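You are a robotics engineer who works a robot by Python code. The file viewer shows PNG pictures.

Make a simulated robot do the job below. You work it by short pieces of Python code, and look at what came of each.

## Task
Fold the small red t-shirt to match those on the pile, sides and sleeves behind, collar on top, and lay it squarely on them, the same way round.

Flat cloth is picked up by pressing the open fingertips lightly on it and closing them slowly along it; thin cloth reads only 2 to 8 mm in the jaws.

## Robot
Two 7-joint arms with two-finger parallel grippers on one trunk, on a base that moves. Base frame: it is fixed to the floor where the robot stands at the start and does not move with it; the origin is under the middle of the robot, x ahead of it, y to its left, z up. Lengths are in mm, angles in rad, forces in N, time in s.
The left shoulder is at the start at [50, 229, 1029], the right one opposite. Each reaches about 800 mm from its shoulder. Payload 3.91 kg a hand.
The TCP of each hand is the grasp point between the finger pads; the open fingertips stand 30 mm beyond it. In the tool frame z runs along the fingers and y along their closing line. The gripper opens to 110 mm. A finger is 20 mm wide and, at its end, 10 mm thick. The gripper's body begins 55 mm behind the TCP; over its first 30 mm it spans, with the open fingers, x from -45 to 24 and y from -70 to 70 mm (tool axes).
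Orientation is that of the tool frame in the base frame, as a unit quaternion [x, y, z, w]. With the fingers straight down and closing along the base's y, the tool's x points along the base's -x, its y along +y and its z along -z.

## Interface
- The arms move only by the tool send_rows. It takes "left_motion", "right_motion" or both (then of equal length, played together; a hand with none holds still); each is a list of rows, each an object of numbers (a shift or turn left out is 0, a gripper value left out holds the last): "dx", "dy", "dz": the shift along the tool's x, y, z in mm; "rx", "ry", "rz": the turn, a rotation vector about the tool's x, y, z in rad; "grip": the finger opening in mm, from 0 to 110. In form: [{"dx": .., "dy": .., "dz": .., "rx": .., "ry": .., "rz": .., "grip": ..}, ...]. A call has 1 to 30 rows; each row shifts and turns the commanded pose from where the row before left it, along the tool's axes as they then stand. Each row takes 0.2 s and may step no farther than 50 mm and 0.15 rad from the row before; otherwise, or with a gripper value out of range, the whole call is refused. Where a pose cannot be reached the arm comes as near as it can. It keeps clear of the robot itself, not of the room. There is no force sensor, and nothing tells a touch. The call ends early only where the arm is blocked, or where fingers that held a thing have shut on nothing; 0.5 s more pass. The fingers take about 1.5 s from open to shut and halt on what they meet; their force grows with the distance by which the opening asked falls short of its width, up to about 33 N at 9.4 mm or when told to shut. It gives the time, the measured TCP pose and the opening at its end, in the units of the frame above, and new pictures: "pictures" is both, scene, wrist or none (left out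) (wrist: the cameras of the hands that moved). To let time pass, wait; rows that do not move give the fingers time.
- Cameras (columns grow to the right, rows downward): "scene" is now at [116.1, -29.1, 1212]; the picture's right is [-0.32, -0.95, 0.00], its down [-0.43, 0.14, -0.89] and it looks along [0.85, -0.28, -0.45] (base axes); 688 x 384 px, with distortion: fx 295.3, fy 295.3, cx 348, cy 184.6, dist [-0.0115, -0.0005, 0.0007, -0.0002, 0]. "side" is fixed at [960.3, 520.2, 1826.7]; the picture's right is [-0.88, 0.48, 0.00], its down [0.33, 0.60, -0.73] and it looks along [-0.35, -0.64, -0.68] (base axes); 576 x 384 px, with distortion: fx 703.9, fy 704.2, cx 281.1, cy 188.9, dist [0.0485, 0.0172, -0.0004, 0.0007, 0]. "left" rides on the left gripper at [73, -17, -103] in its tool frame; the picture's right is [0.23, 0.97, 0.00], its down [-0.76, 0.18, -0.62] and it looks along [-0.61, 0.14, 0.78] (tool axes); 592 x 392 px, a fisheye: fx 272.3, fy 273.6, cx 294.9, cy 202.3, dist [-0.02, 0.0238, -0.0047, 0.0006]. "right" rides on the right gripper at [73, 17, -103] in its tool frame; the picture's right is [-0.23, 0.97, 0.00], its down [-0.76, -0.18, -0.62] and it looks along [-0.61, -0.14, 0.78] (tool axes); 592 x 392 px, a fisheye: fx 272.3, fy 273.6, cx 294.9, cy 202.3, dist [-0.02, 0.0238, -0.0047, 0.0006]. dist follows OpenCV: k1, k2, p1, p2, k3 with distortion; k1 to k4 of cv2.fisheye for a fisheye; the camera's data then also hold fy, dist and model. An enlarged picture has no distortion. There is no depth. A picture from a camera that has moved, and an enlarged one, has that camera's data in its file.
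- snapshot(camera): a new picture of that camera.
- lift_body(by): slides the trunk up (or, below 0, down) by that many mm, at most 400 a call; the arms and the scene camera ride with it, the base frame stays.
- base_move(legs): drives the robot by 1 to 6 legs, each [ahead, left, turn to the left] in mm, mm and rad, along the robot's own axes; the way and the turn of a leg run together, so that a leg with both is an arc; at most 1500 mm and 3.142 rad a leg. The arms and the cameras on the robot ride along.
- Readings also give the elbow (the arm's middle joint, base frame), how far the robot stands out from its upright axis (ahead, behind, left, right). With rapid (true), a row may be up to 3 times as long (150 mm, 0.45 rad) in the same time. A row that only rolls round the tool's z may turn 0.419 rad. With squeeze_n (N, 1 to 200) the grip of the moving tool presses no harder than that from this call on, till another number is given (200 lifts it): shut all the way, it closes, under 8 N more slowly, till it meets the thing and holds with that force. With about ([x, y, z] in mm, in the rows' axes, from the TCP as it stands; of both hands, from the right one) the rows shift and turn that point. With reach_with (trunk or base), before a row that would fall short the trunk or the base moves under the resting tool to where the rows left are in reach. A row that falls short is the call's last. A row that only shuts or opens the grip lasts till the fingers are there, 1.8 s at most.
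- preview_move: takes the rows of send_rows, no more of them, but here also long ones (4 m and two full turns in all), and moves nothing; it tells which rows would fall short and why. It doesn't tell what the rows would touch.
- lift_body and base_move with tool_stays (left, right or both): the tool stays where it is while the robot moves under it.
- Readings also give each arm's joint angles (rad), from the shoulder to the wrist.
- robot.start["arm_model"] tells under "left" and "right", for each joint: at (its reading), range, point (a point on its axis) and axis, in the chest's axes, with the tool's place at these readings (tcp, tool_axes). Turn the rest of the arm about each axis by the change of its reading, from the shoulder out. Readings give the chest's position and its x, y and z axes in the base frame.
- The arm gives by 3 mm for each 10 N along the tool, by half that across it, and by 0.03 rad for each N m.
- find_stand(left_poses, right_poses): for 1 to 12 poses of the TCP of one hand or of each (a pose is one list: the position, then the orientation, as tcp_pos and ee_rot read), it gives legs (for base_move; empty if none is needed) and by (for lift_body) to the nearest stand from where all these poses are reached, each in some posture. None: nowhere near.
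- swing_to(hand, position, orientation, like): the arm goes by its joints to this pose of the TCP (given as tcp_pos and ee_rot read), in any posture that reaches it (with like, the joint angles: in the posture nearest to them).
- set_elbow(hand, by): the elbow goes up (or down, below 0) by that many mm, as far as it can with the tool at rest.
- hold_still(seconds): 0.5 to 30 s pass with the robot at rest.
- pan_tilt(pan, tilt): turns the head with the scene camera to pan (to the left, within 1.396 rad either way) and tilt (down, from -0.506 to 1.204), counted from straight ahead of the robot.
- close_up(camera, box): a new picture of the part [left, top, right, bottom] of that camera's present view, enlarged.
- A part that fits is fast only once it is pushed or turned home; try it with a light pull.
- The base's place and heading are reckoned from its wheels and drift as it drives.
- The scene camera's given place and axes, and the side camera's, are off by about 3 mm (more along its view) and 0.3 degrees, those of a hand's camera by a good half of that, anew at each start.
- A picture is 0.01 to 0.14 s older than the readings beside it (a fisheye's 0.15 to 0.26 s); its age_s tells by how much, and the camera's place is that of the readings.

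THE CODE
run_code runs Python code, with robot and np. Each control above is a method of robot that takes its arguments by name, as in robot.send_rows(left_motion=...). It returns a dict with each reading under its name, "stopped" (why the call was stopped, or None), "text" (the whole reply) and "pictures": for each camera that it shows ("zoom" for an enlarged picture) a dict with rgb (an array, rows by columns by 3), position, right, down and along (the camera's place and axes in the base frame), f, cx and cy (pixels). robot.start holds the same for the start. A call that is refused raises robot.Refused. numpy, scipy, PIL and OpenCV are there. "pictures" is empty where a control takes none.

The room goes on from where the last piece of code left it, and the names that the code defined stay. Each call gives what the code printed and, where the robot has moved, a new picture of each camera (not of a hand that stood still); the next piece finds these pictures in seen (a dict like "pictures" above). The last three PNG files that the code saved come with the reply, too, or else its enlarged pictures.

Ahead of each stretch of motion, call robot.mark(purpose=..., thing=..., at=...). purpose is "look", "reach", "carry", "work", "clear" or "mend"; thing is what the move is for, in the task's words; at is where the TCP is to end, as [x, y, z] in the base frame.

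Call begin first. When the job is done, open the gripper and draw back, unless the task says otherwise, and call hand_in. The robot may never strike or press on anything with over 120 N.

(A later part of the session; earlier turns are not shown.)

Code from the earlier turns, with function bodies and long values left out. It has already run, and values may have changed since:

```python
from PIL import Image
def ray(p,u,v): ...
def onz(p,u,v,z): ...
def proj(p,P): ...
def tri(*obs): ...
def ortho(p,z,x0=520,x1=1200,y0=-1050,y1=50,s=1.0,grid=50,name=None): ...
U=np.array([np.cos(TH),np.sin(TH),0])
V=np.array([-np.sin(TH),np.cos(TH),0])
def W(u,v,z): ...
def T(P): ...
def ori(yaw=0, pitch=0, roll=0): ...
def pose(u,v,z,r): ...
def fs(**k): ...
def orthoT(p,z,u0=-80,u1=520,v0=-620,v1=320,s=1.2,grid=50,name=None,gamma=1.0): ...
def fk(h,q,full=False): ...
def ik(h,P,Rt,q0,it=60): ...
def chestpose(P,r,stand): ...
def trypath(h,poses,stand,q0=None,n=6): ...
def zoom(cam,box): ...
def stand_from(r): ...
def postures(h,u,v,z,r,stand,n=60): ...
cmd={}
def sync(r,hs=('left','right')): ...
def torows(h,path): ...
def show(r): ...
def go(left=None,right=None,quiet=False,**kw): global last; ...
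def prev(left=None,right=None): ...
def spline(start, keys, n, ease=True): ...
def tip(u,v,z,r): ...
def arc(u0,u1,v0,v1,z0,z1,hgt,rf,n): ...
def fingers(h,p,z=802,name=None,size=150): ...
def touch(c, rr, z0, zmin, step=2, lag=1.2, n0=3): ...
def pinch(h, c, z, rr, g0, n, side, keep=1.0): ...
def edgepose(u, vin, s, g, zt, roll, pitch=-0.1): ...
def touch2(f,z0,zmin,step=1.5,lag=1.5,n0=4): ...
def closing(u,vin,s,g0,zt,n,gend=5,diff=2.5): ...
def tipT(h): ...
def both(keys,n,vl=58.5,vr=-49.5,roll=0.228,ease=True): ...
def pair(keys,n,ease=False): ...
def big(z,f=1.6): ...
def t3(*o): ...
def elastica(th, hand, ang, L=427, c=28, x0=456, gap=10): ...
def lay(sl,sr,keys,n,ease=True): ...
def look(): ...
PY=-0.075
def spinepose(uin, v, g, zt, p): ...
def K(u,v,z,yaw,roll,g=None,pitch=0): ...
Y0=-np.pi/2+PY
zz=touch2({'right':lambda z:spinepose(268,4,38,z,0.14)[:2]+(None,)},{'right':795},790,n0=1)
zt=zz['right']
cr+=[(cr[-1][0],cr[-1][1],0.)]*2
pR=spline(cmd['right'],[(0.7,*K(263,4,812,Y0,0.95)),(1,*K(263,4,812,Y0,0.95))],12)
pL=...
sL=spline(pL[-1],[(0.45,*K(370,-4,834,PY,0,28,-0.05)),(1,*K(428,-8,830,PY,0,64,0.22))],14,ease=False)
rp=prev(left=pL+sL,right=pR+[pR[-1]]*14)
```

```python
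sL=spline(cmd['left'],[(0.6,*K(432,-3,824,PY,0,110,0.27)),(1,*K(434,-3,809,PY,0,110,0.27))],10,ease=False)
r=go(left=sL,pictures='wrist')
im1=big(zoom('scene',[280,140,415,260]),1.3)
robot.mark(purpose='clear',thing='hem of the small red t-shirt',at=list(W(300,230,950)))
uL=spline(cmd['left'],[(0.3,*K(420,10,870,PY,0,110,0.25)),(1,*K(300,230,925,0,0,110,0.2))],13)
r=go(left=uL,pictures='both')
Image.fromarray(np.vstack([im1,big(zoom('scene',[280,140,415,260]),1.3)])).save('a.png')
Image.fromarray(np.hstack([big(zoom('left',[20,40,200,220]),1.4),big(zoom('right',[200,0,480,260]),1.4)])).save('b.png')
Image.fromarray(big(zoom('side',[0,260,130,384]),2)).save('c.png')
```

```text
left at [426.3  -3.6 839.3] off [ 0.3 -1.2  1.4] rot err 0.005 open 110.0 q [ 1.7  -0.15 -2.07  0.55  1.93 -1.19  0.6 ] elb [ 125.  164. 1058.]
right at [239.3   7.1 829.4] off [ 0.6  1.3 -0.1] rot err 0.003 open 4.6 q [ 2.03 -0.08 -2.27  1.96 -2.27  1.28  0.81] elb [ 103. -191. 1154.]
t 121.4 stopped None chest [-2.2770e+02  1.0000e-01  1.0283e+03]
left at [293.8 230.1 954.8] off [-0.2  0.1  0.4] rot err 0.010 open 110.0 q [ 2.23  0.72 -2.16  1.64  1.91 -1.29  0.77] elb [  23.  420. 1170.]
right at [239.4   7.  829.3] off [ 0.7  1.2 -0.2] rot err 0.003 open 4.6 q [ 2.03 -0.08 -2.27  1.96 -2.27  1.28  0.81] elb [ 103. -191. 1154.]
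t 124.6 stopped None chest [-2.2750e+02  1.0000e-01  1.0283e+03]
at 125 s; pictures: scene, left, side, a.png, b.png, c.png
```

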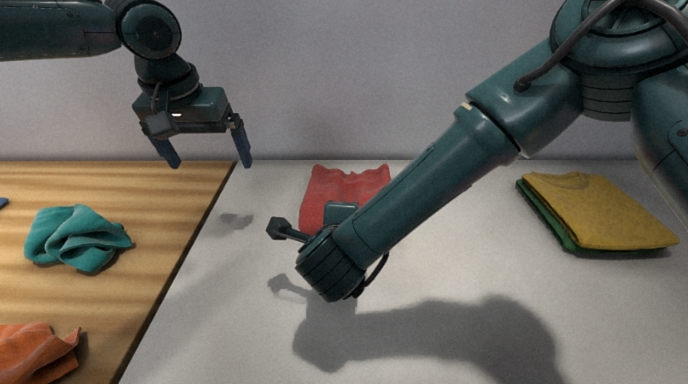

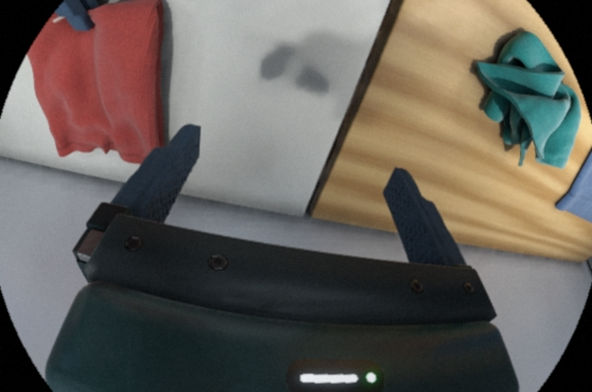

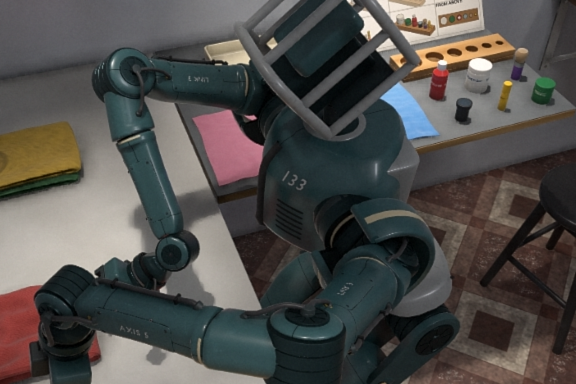

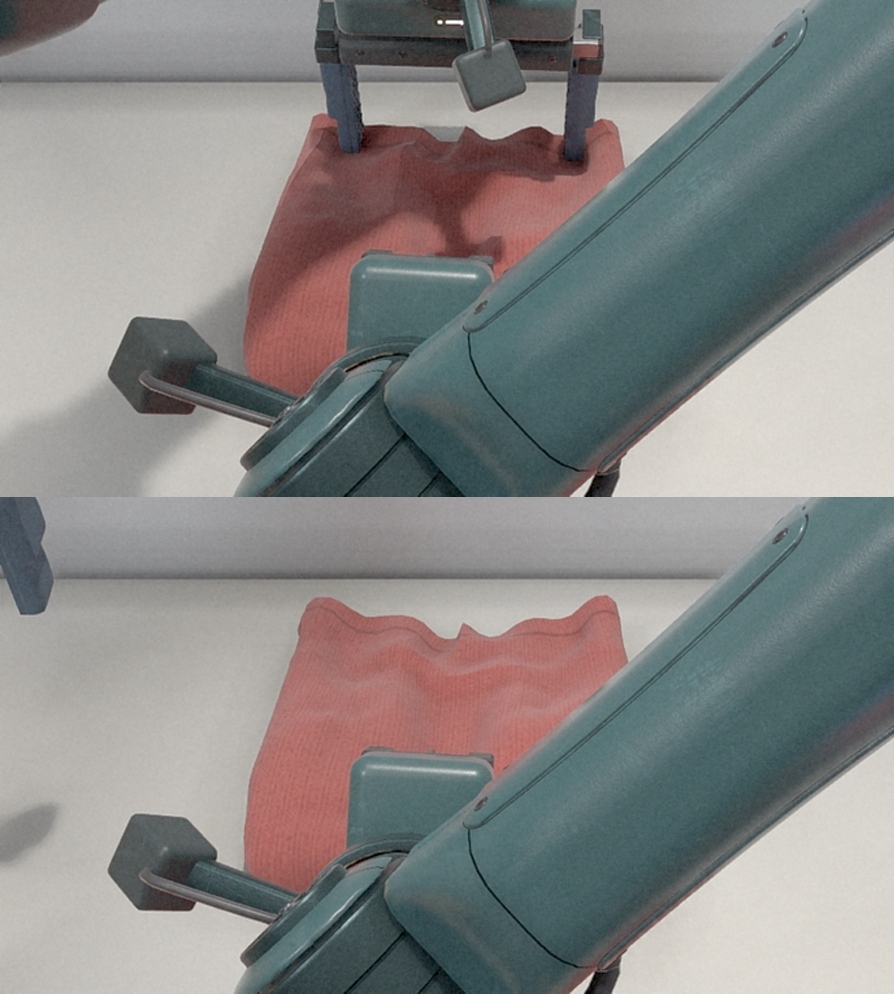

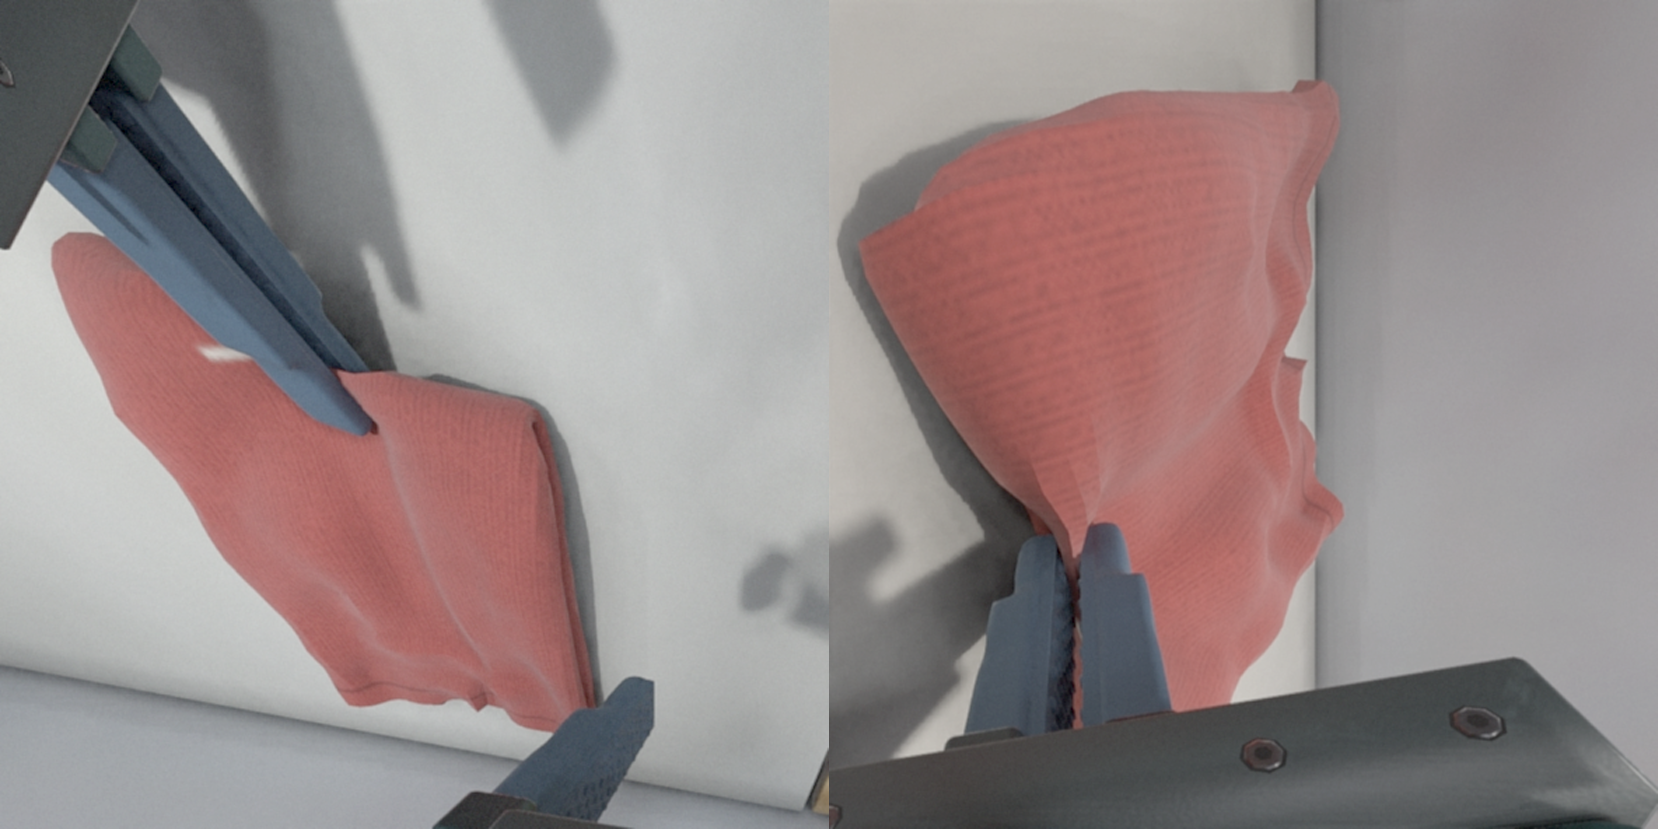

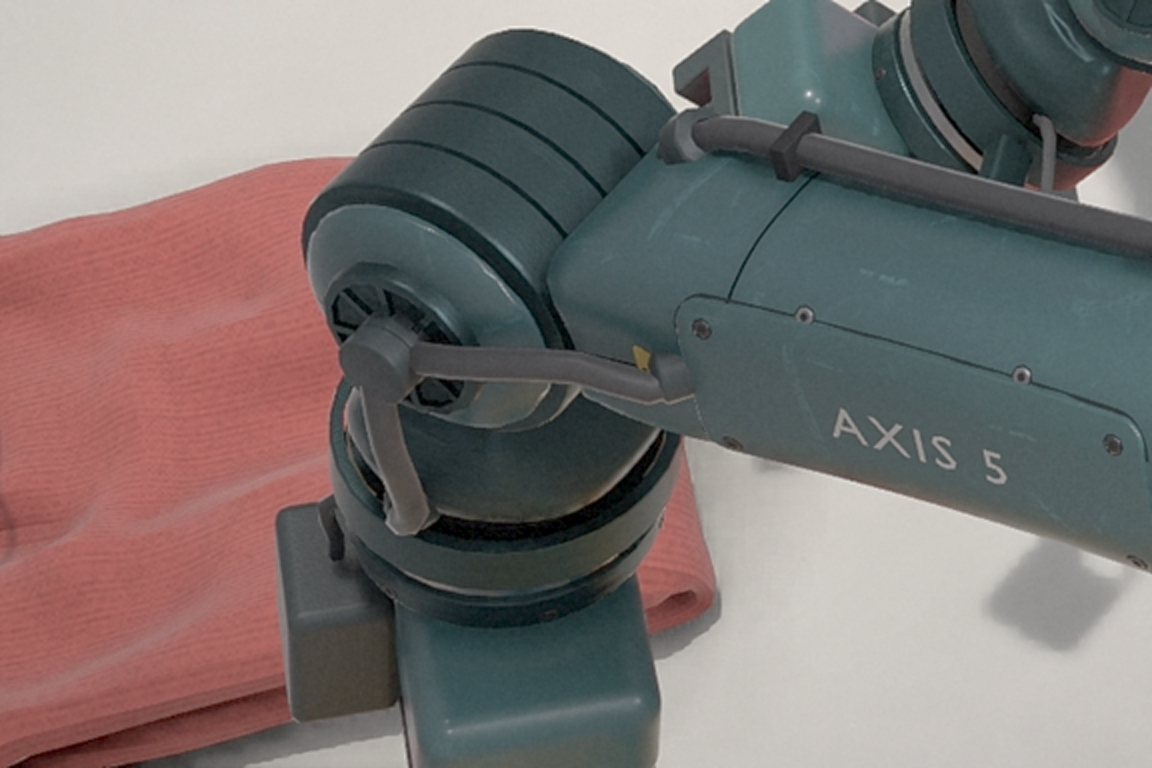

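```python
robot.mark(purpose='carry',thing='folded small red t-shirt',at=list(W(200,-468,865)))
pR=spline(cmd['right'],[(0.33,*K(283,2,890,Y0,0.55)),(0.68,*K(318,-5,985,Y0,0.22)),(1,*K(318,-45,1050,Y0-0.05,0.05))],18)
rp=prev(right=pR)
if 'every row' in rp['text']:
    r=go(right=pR,pictures='both')
    Image.fromarray(big(zoom('scene',[250,20,490,200]),1.8)).save('a.png')
    Image.fromarray(np.hstack([big(zoom('left',[0,20,200,260]),1.3),big(zoom('right',[150,0,450,260]),1.3)])).save('b.png')
```

```text
every row is in reach
left at [294.2 229.7 954.5] off [ 0.2 -0.3  0.1] rot err 0.009 open 110.0 q [ 2.23  0.72 -2.16  1.63  1.91 -1.29  0.77] elb [  23.  419. 1170.]
right at [ 317.4  -44.3 1079.1] off [ 0.9  0.5 -0.9] rot err 0.001 open 4.3 q [ 2.13  0.07 -1.81  0.84 -1.06  1.77 -0.69] elb [  87. -232. 1190.]
t 128.7 stopped None chest [-2.2740e+02  2.0000e-01  1.0283e+03]
at 130 s; pictures: scene, right, side, a.png, b.png
```

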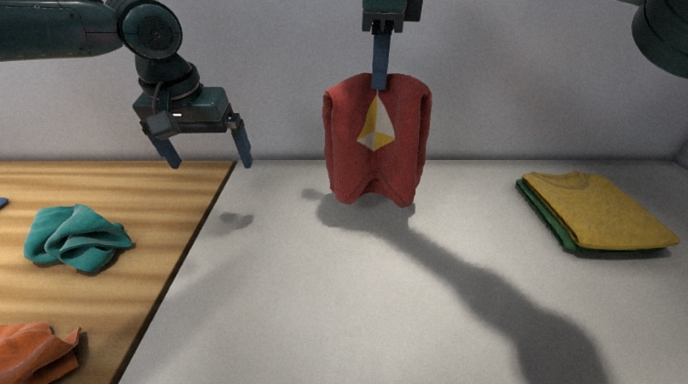

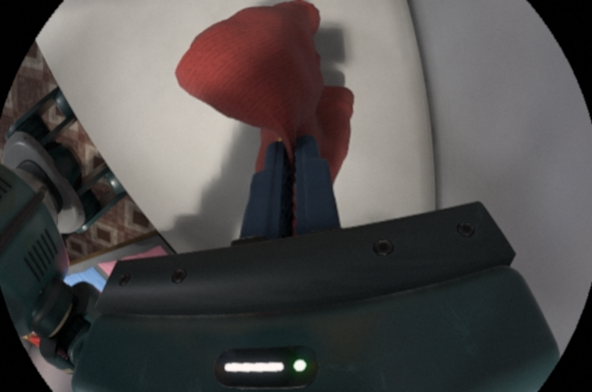

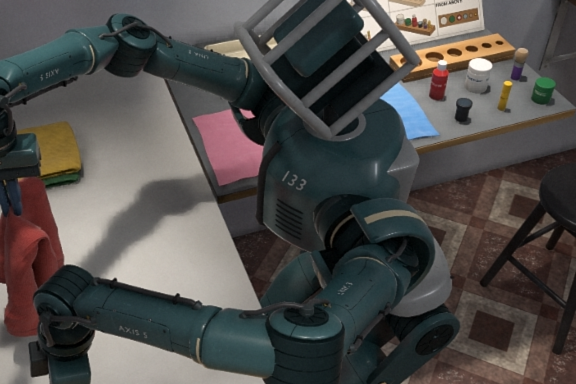

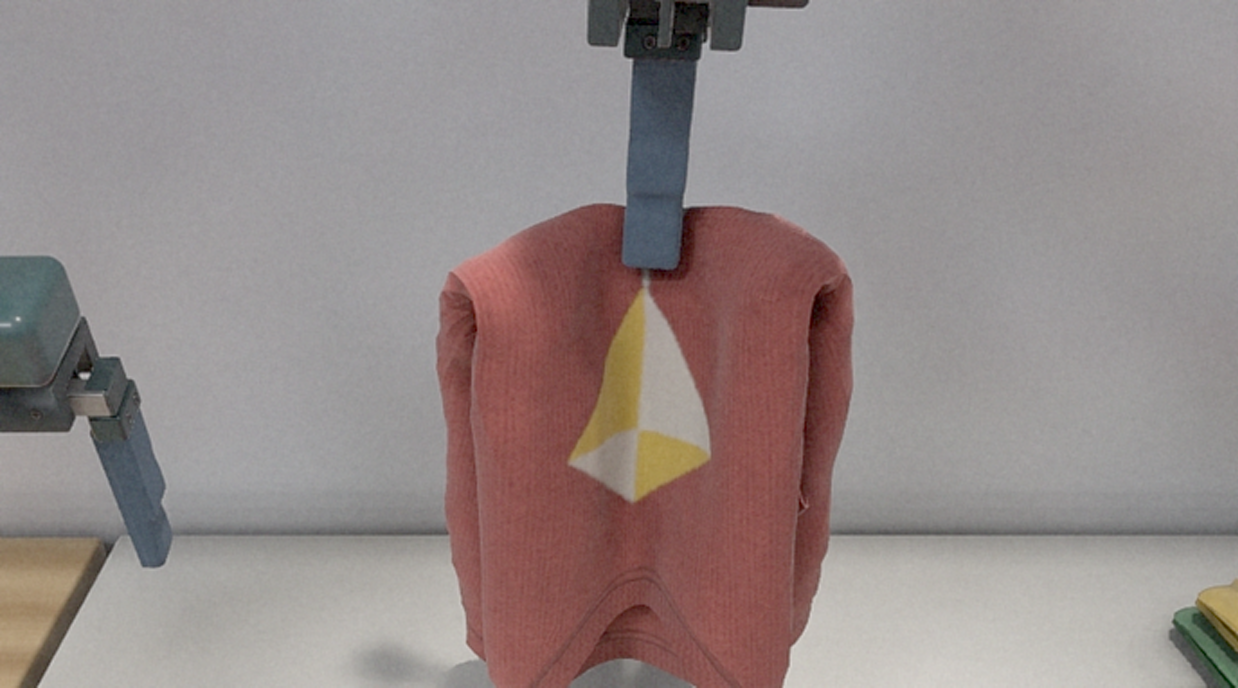

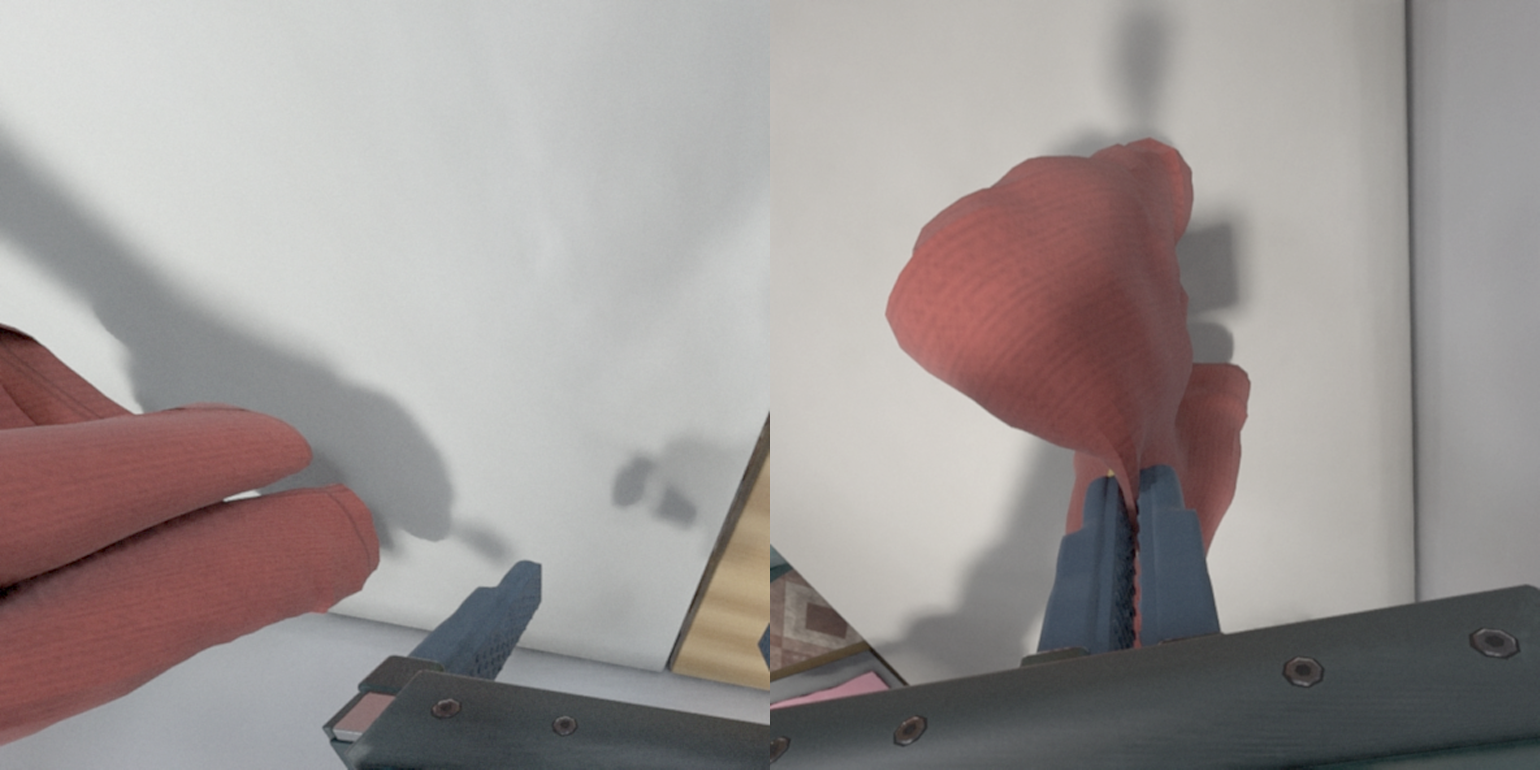

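```python
zs=zoom('scene',[300,60,460,220]); zl_=zoom('left',[0,20,200,260])
print('bottom at u=290/318',[ (T(ray(seen['scene'],x,y)[0]+ray(seen['scene'],x,y)[1]*((uu-T(ray(seen['scene'],x,y)[0])[0])/(ray(seen['scene'],x,y)[1]@U)))) for x,y in ((345,204),(405,207)) for uu in (290,318)])
Y1=-1.5*np.pi+0.02
pR=spline(cmd['right'],[(0.3,*K(295,-170,1072,-2.45,0.0)),(0.62,*K(300,-350,1075,-3.7,-0.05)),(0.85,*K(345,-450,1072,-4.5,-0.18)),(1,*K(380,-468,1064,Y1,-0.3))],30)
rows,_=torows('right',pR); print(max(np.linalg.norm([x['rx'],x['ry'],x['rz']]) for x in rows))
rp=prev(right=pR)
```

```text
bottom at u=290/318 [array([290. ,   3.7, 848.1]), array([318. ,   3.9, 823.8]), array([ 290. , -104.9,  840.5]), array([ 318. , -112.2,  815.7])]
0.16272839632228792
every row is in reach
at 130 s; pictures: scene, side, 165_zoom.png, 166_zoom.png
```

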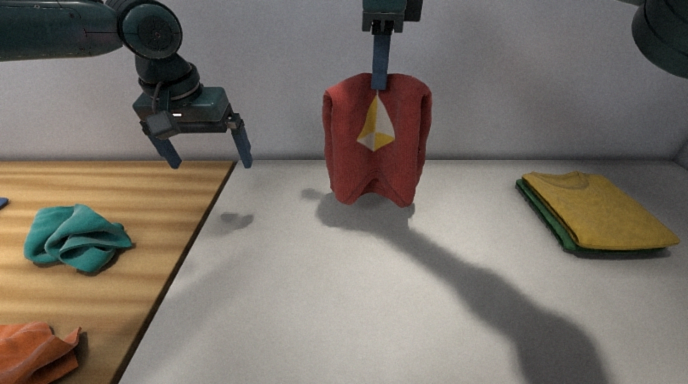

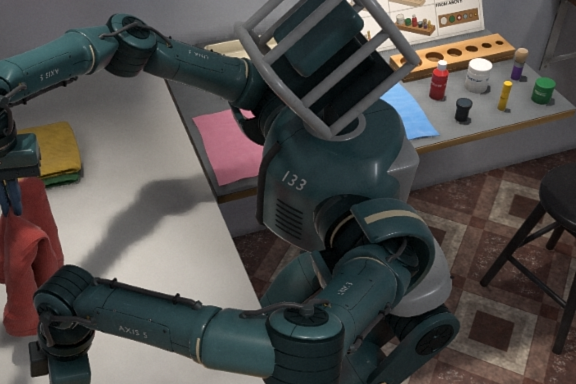

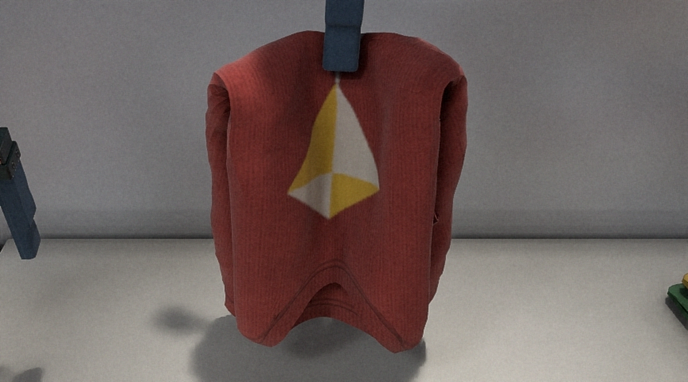

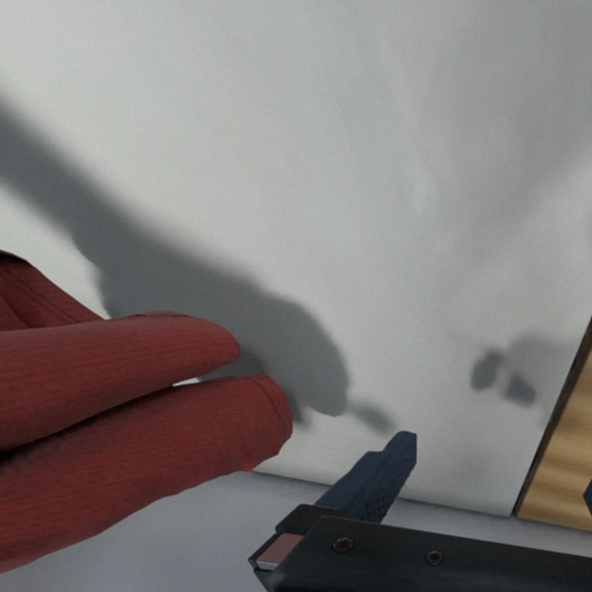

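```python
r=robot.pan_tilt(pan=-0.65,tilt=0.5)
zp=zoom('scene',[270,170,450,300]); Image.fromarray(orthoT(zp,830,u0=150,u1=500,v0=-620,v1=-320,s=2,gamma=0.7)).save('c.png')
ya=Y0-0.05; yw=lambda t: ya+(Y1-ya)*t
pR=spline(cmd['right'],[(0.28,*K(295,-165,1075,yw(0.28),0.0)),(0.62,*K(300,-345,1078,yw(0.62),-0.05)),(0.85,*K(340,-440,1076,yw(0.85),-0.17)),(1,*K(378,-468,1068,Y1,-0.3))],30)
rows,_=torows('right',pR); print(max(np.linalg.norm([x['rx'],x['ry'],x['rz']]) for x in rows))
rp=prev(right=pR)
if 'every row' in rp['text']:
    r=go(right=pR,pictures='both')
    Image.fromarray(big(zoom('scene',[220,60,500,300]),1.8)).save('a.png')
    Image.fromarray(np.hstack([big(zoom('side',[0,0,150,210]),1.5),big(zoom('right',[130,0,430,260]),576/592)])).save('b.png')
```

```text
0.12488396141021783
every row is in reach
left at [294.1 229.6 954.6] off [ 0.1 -0.4  0.2] rot err 0.009 open 110.0 q [ 2.23  0.72 -2.16  1.63  1.91 -1.29  0.77] elb [  24.  419. 1171.]
right at [ 369.3 -468.4 1095.5] off [ 0.2 -0.2 -1.2] rot err 0.003 open 3.8 q [ 2.21  0.62 -2.25  0.52 -1.02  1.59  1.36] elb [  40. -395. 1176.]
t 137.7 stopped None chest [-2.2750e+02  4.0000e-01  1.0293e+03]
at 139 s; pictures: scene, right, side, c.png, a.png, b.png
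```

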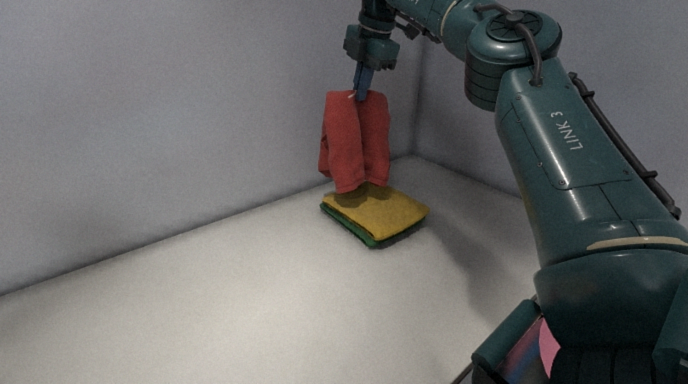

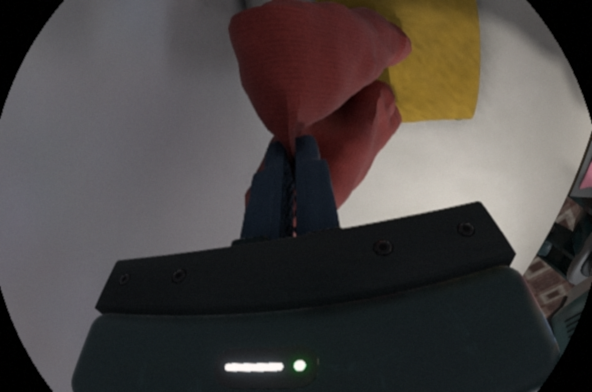

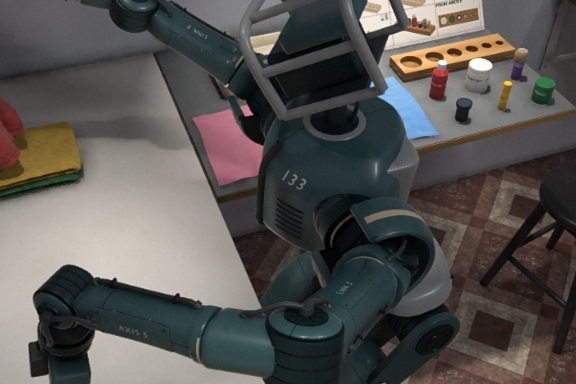

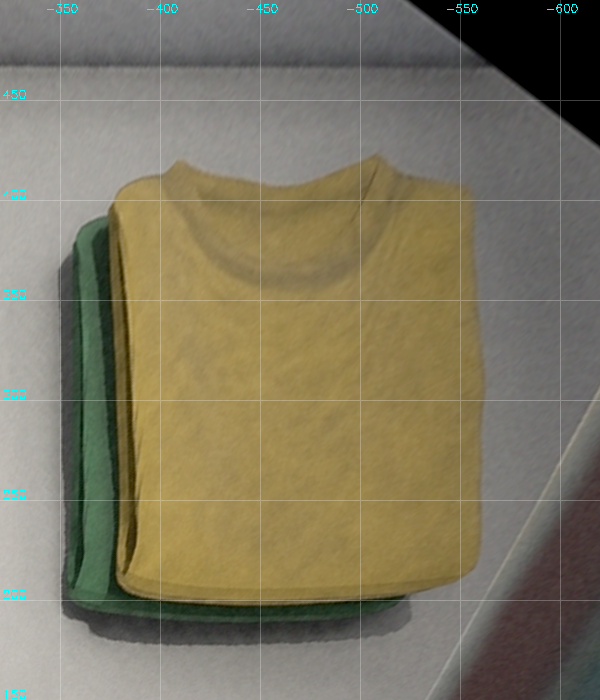

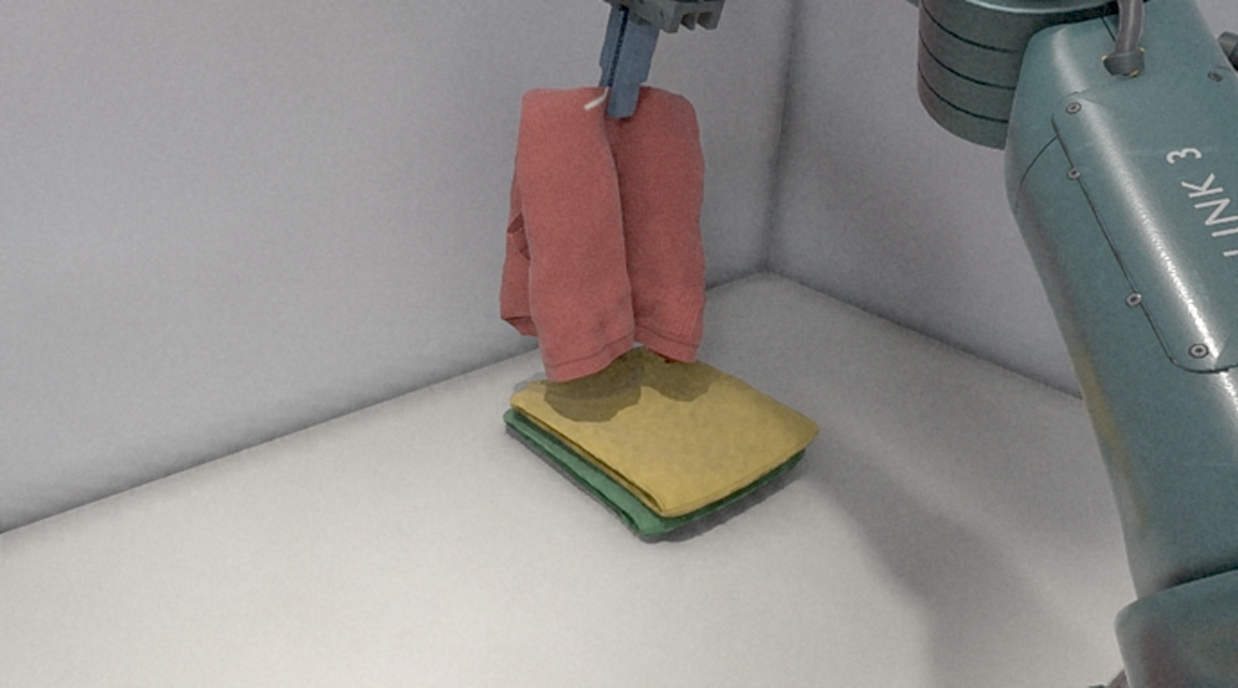

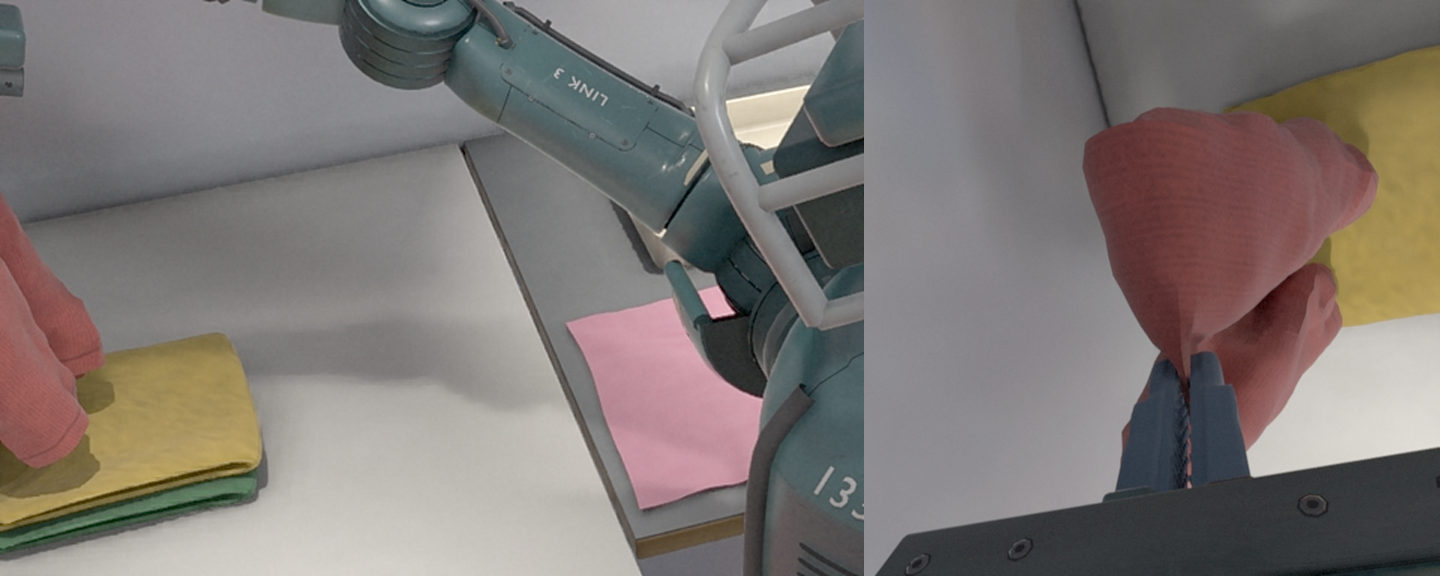

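```python
zs=zoom('scene',[300,140,410,220]); zd_=zoom('side',[0,90,60,180]); zr_=zoom('right',[330,0,440,140])
Image.fromarray(big(zs,2)).save('a.png'); Image.fromarray(big(zd_,2)).save('b.png'); Image.fromarray(big(zr_,1.3)).save('c.png')
```

```text
at 139 s; pictures: a.png, b.png, c.png
```

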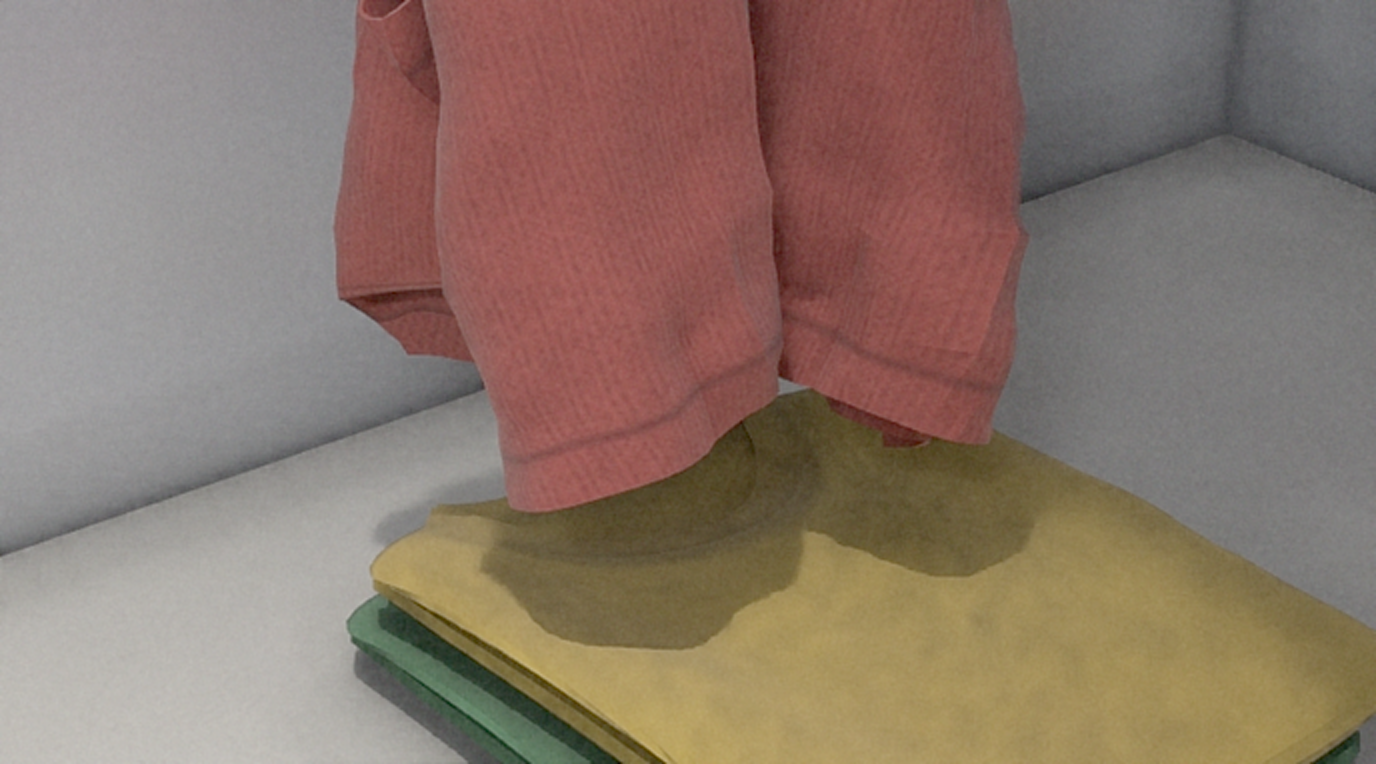

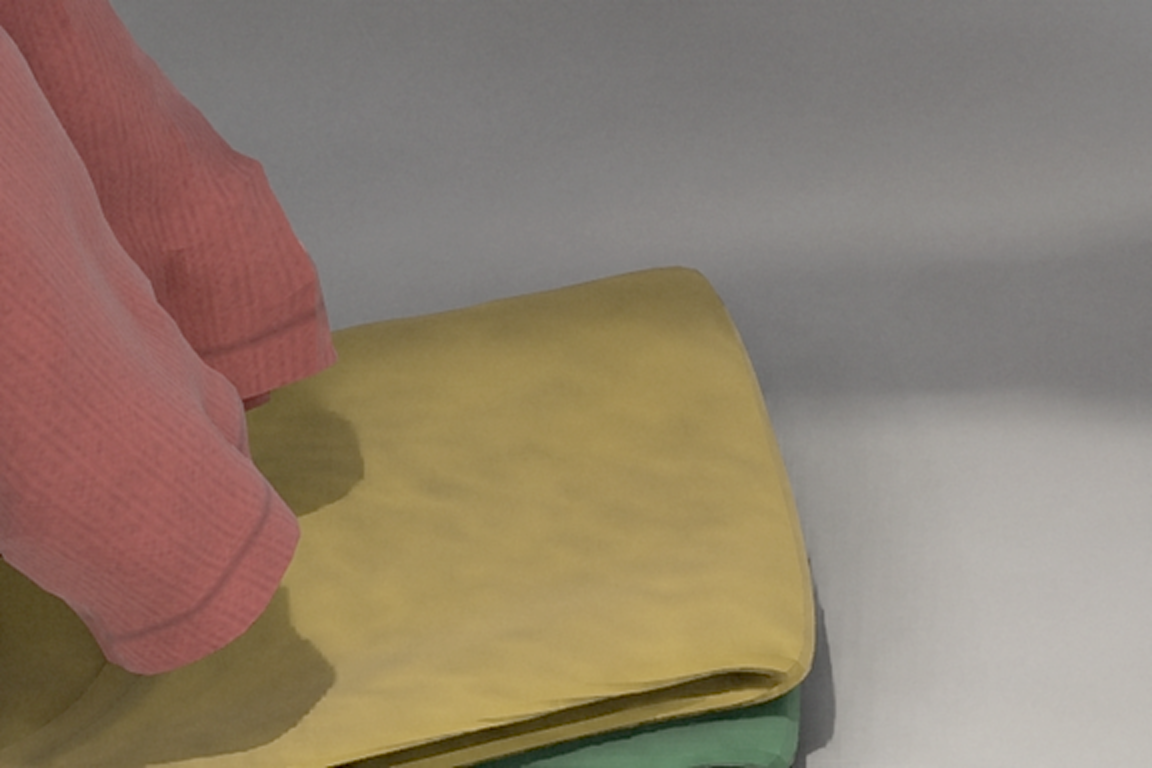

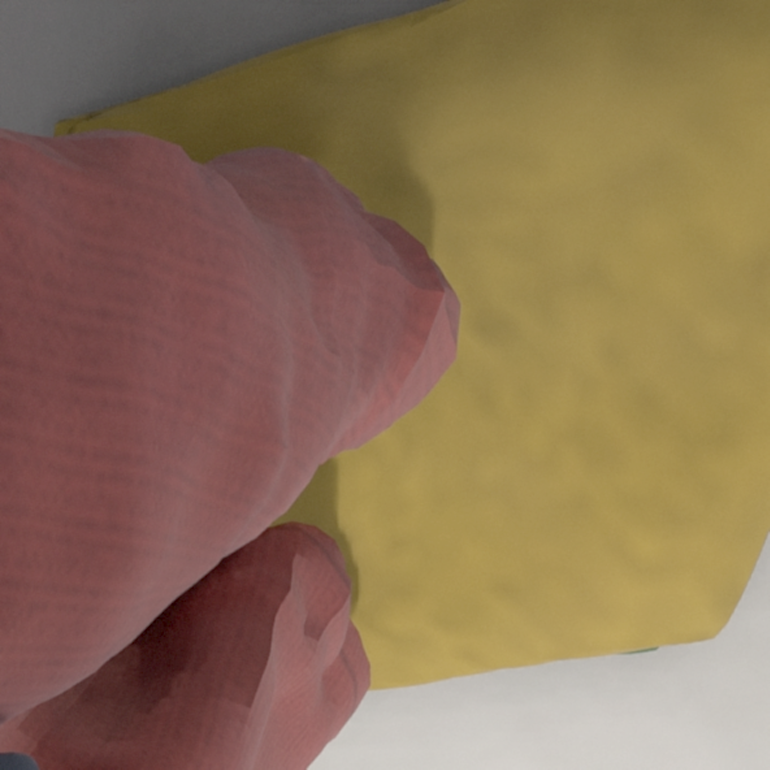

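```python
print('L lobe outer',t3((zs,520/2,511/2),(zd_,135/2,672/2)))
print('L lobe near',t3((zs,700/2,460/2),(zd_,295/2,550/2)))
print('R lobe',t3((zs,988/2,443/2),(zd_,333/2,365/2),(zr_,455/1.3,320/1.3)))
print('R lobe2',t3((zs,988/2,443/2),(zd_,333/2,365/2)))
print('R flap',t3((zs,905/2,445/2),(zd_,260/2,405/2)))
sc=seen['scene']
print('yellow near L',t3((sc,378,239),(zd_,795/2,685/2),(zr_,720/1.3,635/1.3)),'near R',t3((sc,430,208),(zd_,690/2,268/2)))
for vv in (-400,-415,-430):
    o,d=ray(zs,340/2,298/2); print(vv,T(o+d*((vv-T(o)[1])/(d@V))))
```

```text
L lobe outer (array([ 361.9, -398.3,  862.8]), [3.2, 3.2])
L lobe near (array([ 320.7, -417.7,  881.9]), [3.5, 3.5])
R lobe (array([ 302.2, -497.9,  871.1]), [1.3, 3.4, 4.5])
R lobe2 (array([ 305.8, -499.9,  869.1]), [0.2, 0.2])
R flap (array([ 324.8, -490.9,  865.5]), [2.4, 2.4])
yellow near L (array([ 211. , -389.9,  826. ]), [0.9, 3.9, 4.6]) near R (array([ 215.9, -557.1,  833.2]), [1.5, 1.5])
-400 [ 446.8 -400.   883.8]
-415 [ 471.7 -415.   869.7]
-430 [ 496.6 -430.   855.5]
at 139 s; pictures: none, as the robot has not moved
```

```python
pR=spline(cmd['right'],[(1,*K(430,-471,1048,Y1+0.06,-0.65))],9)
rp=prev(right=pR)
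def look2():
    global zs,zd_,zr_
    zs=zoom('scene',[270,110,470,270]); zd_=zoom('side',[0,70,120,210]); zr_=zoom('right',[150,0,480,260])
    Image.fromarray(big(zs,2)).save('a.png'); Image.fromarray(big(zd_,2)).save('b.png'); Image.fromarray(big(zr_,1.3)).save('c.png')
if 'every row' in rp['text']:
    r=go(right=pR,pictures='both'); look2()
```

```text
every row is in reach
left at [294.2 229.6 954.6] off [ 0.2 -0.4  0.2] rot err 0.009 open 110.0 q [ 2.23  0.72 -2.16  1.63  1.91 -1.28  0.77] elb [  23.  419. 1171.]
right at [ 412.5 -472.6 1070.2] off [ 0.6 -0.1 -1.7] rot err 0.005 open 3.8 q [ 2.18  0.84 -2.08  0.86 -1.16  1.15  1.44] elb [   8. -448. 1147.]
t 140.9 stopped None chest [-2.2740e+02  4.0000e-01  1.0294e+03]
at 141 s; pictures: scene, right, side, a.png, b.png, c.png
```

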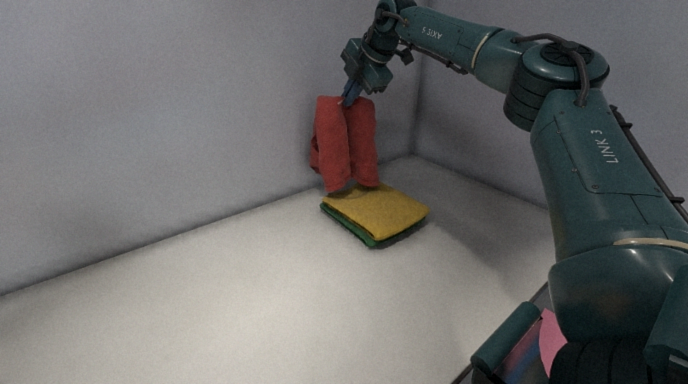

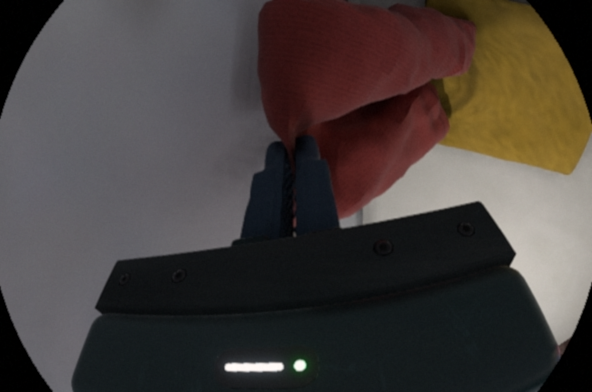

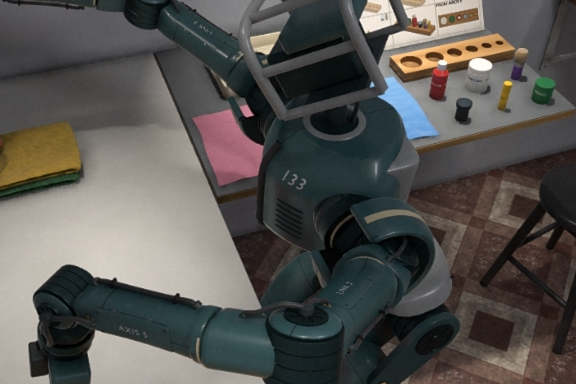

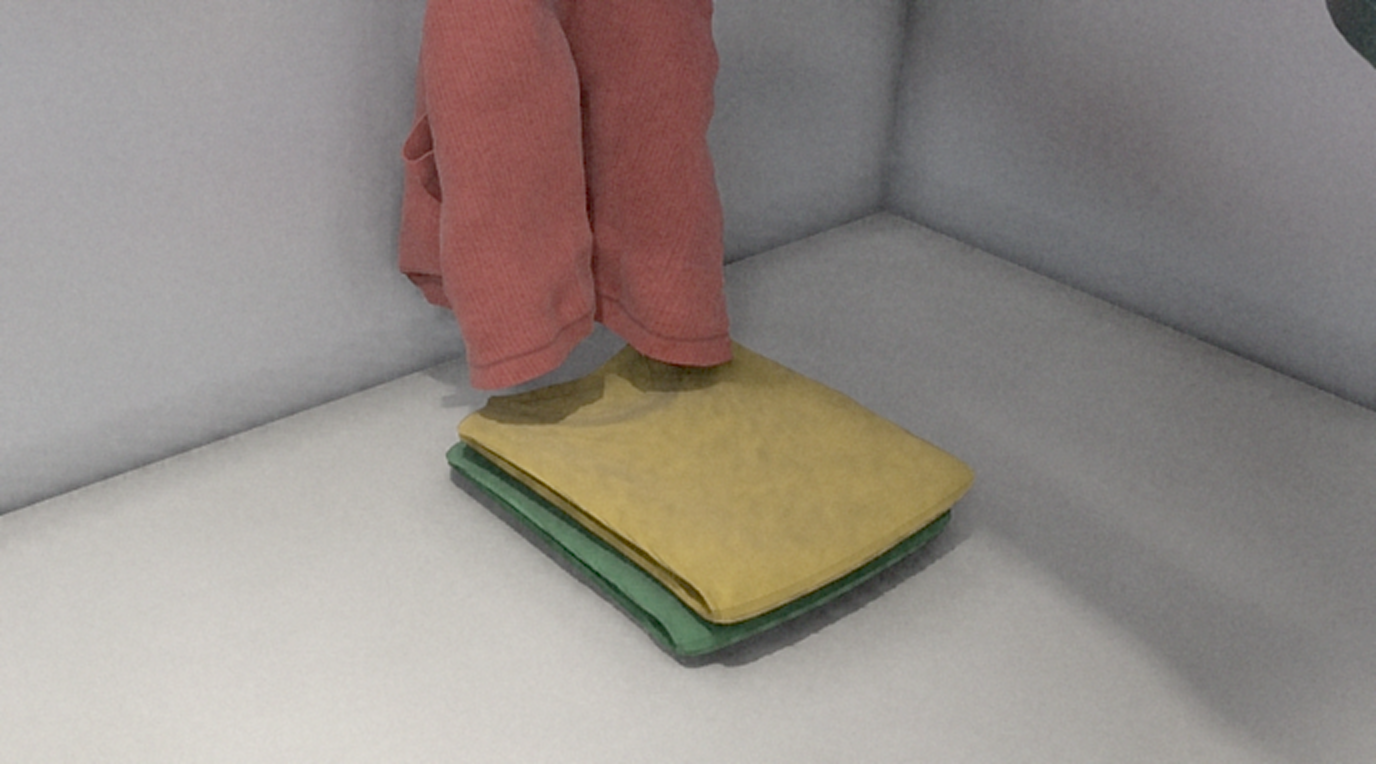

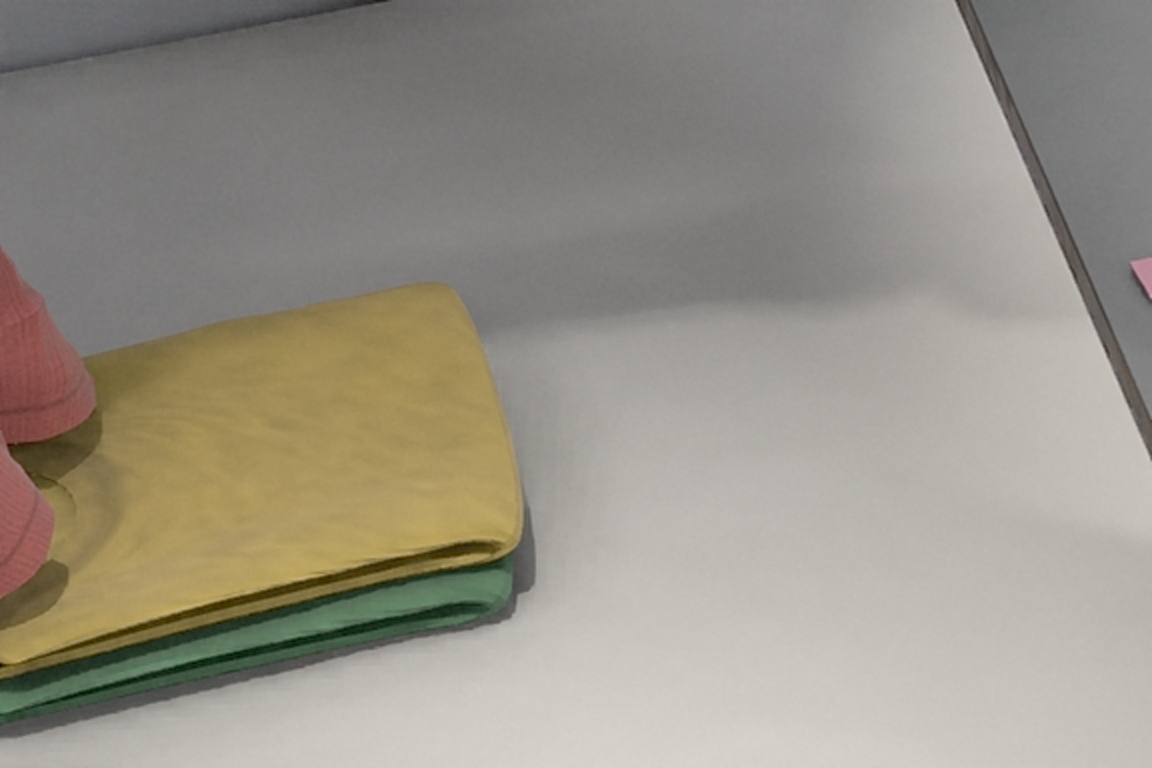

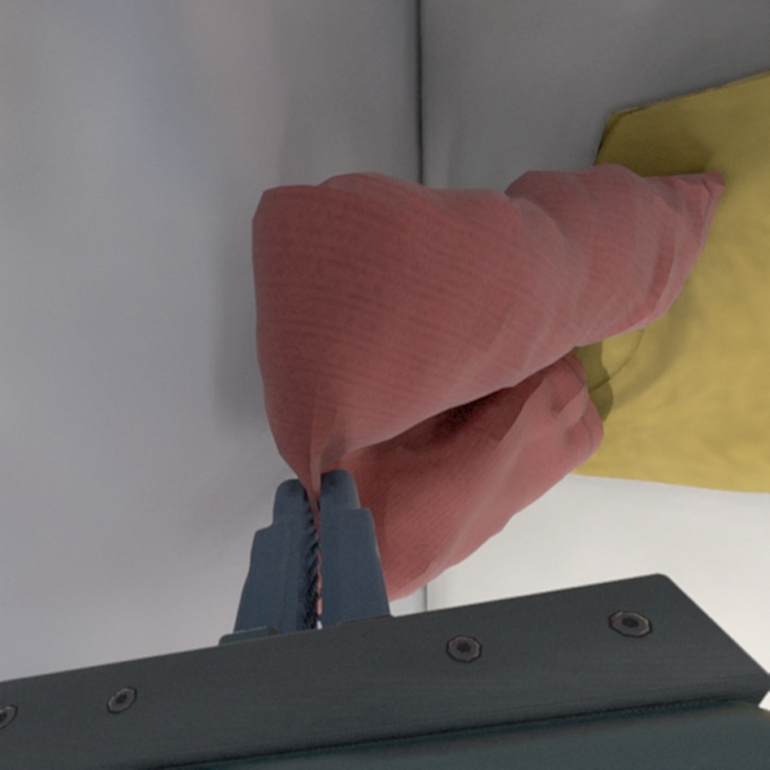

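```python
pR=spline(cmd['right'],[(0.18,*K(432,-471,1024,Y1+0.06,-0.68)),(0.36,*K(400,-471,1016,Y1+0.06,-0.68)),(0.55,*K(360,-471,1006,Y1+0.04,-0.7)),(0.78,*K(310,-470,982,Y1+0.02,-0.76)),(1,*K(268,-470,940,Y1,-0.84))],20)
p2=spline(pR[-1],[(0.5,*K(225,-470,885,Y1,-0.9)),(1,*K(205,-470,850,Y1,-0.95))],8)
rp=prev(right=pR+p2)
if 'every row' in rp['text']:
    r=go(right=pR,pictures='both'); look2()
```

```text
every row is in reach
left at [294.1 229.6 954.7] off [ 0.1 -0.4  0.3] rot err 0.009 open 110.0 q [ 2.23  0.72 -2.16  1.63  1.91 -1.28  0.77] elb [  23.  419. 1171.]
right at [ 246.2 -469.6  958.3] off [ 0.5  0.8 -1.7] rot err 0.003 open 3.7 q [ 2.37  1.66 -2.13  1.94 -1.8   1.    1.9 ] elb [-179. -539. 1014.]
t 146.2 stopped None chest [-2.2740e+02  3.0000e-01  1.0294e+03]
at 147 s; pictures: scene, right, side, a.png, b.png, c.png
```

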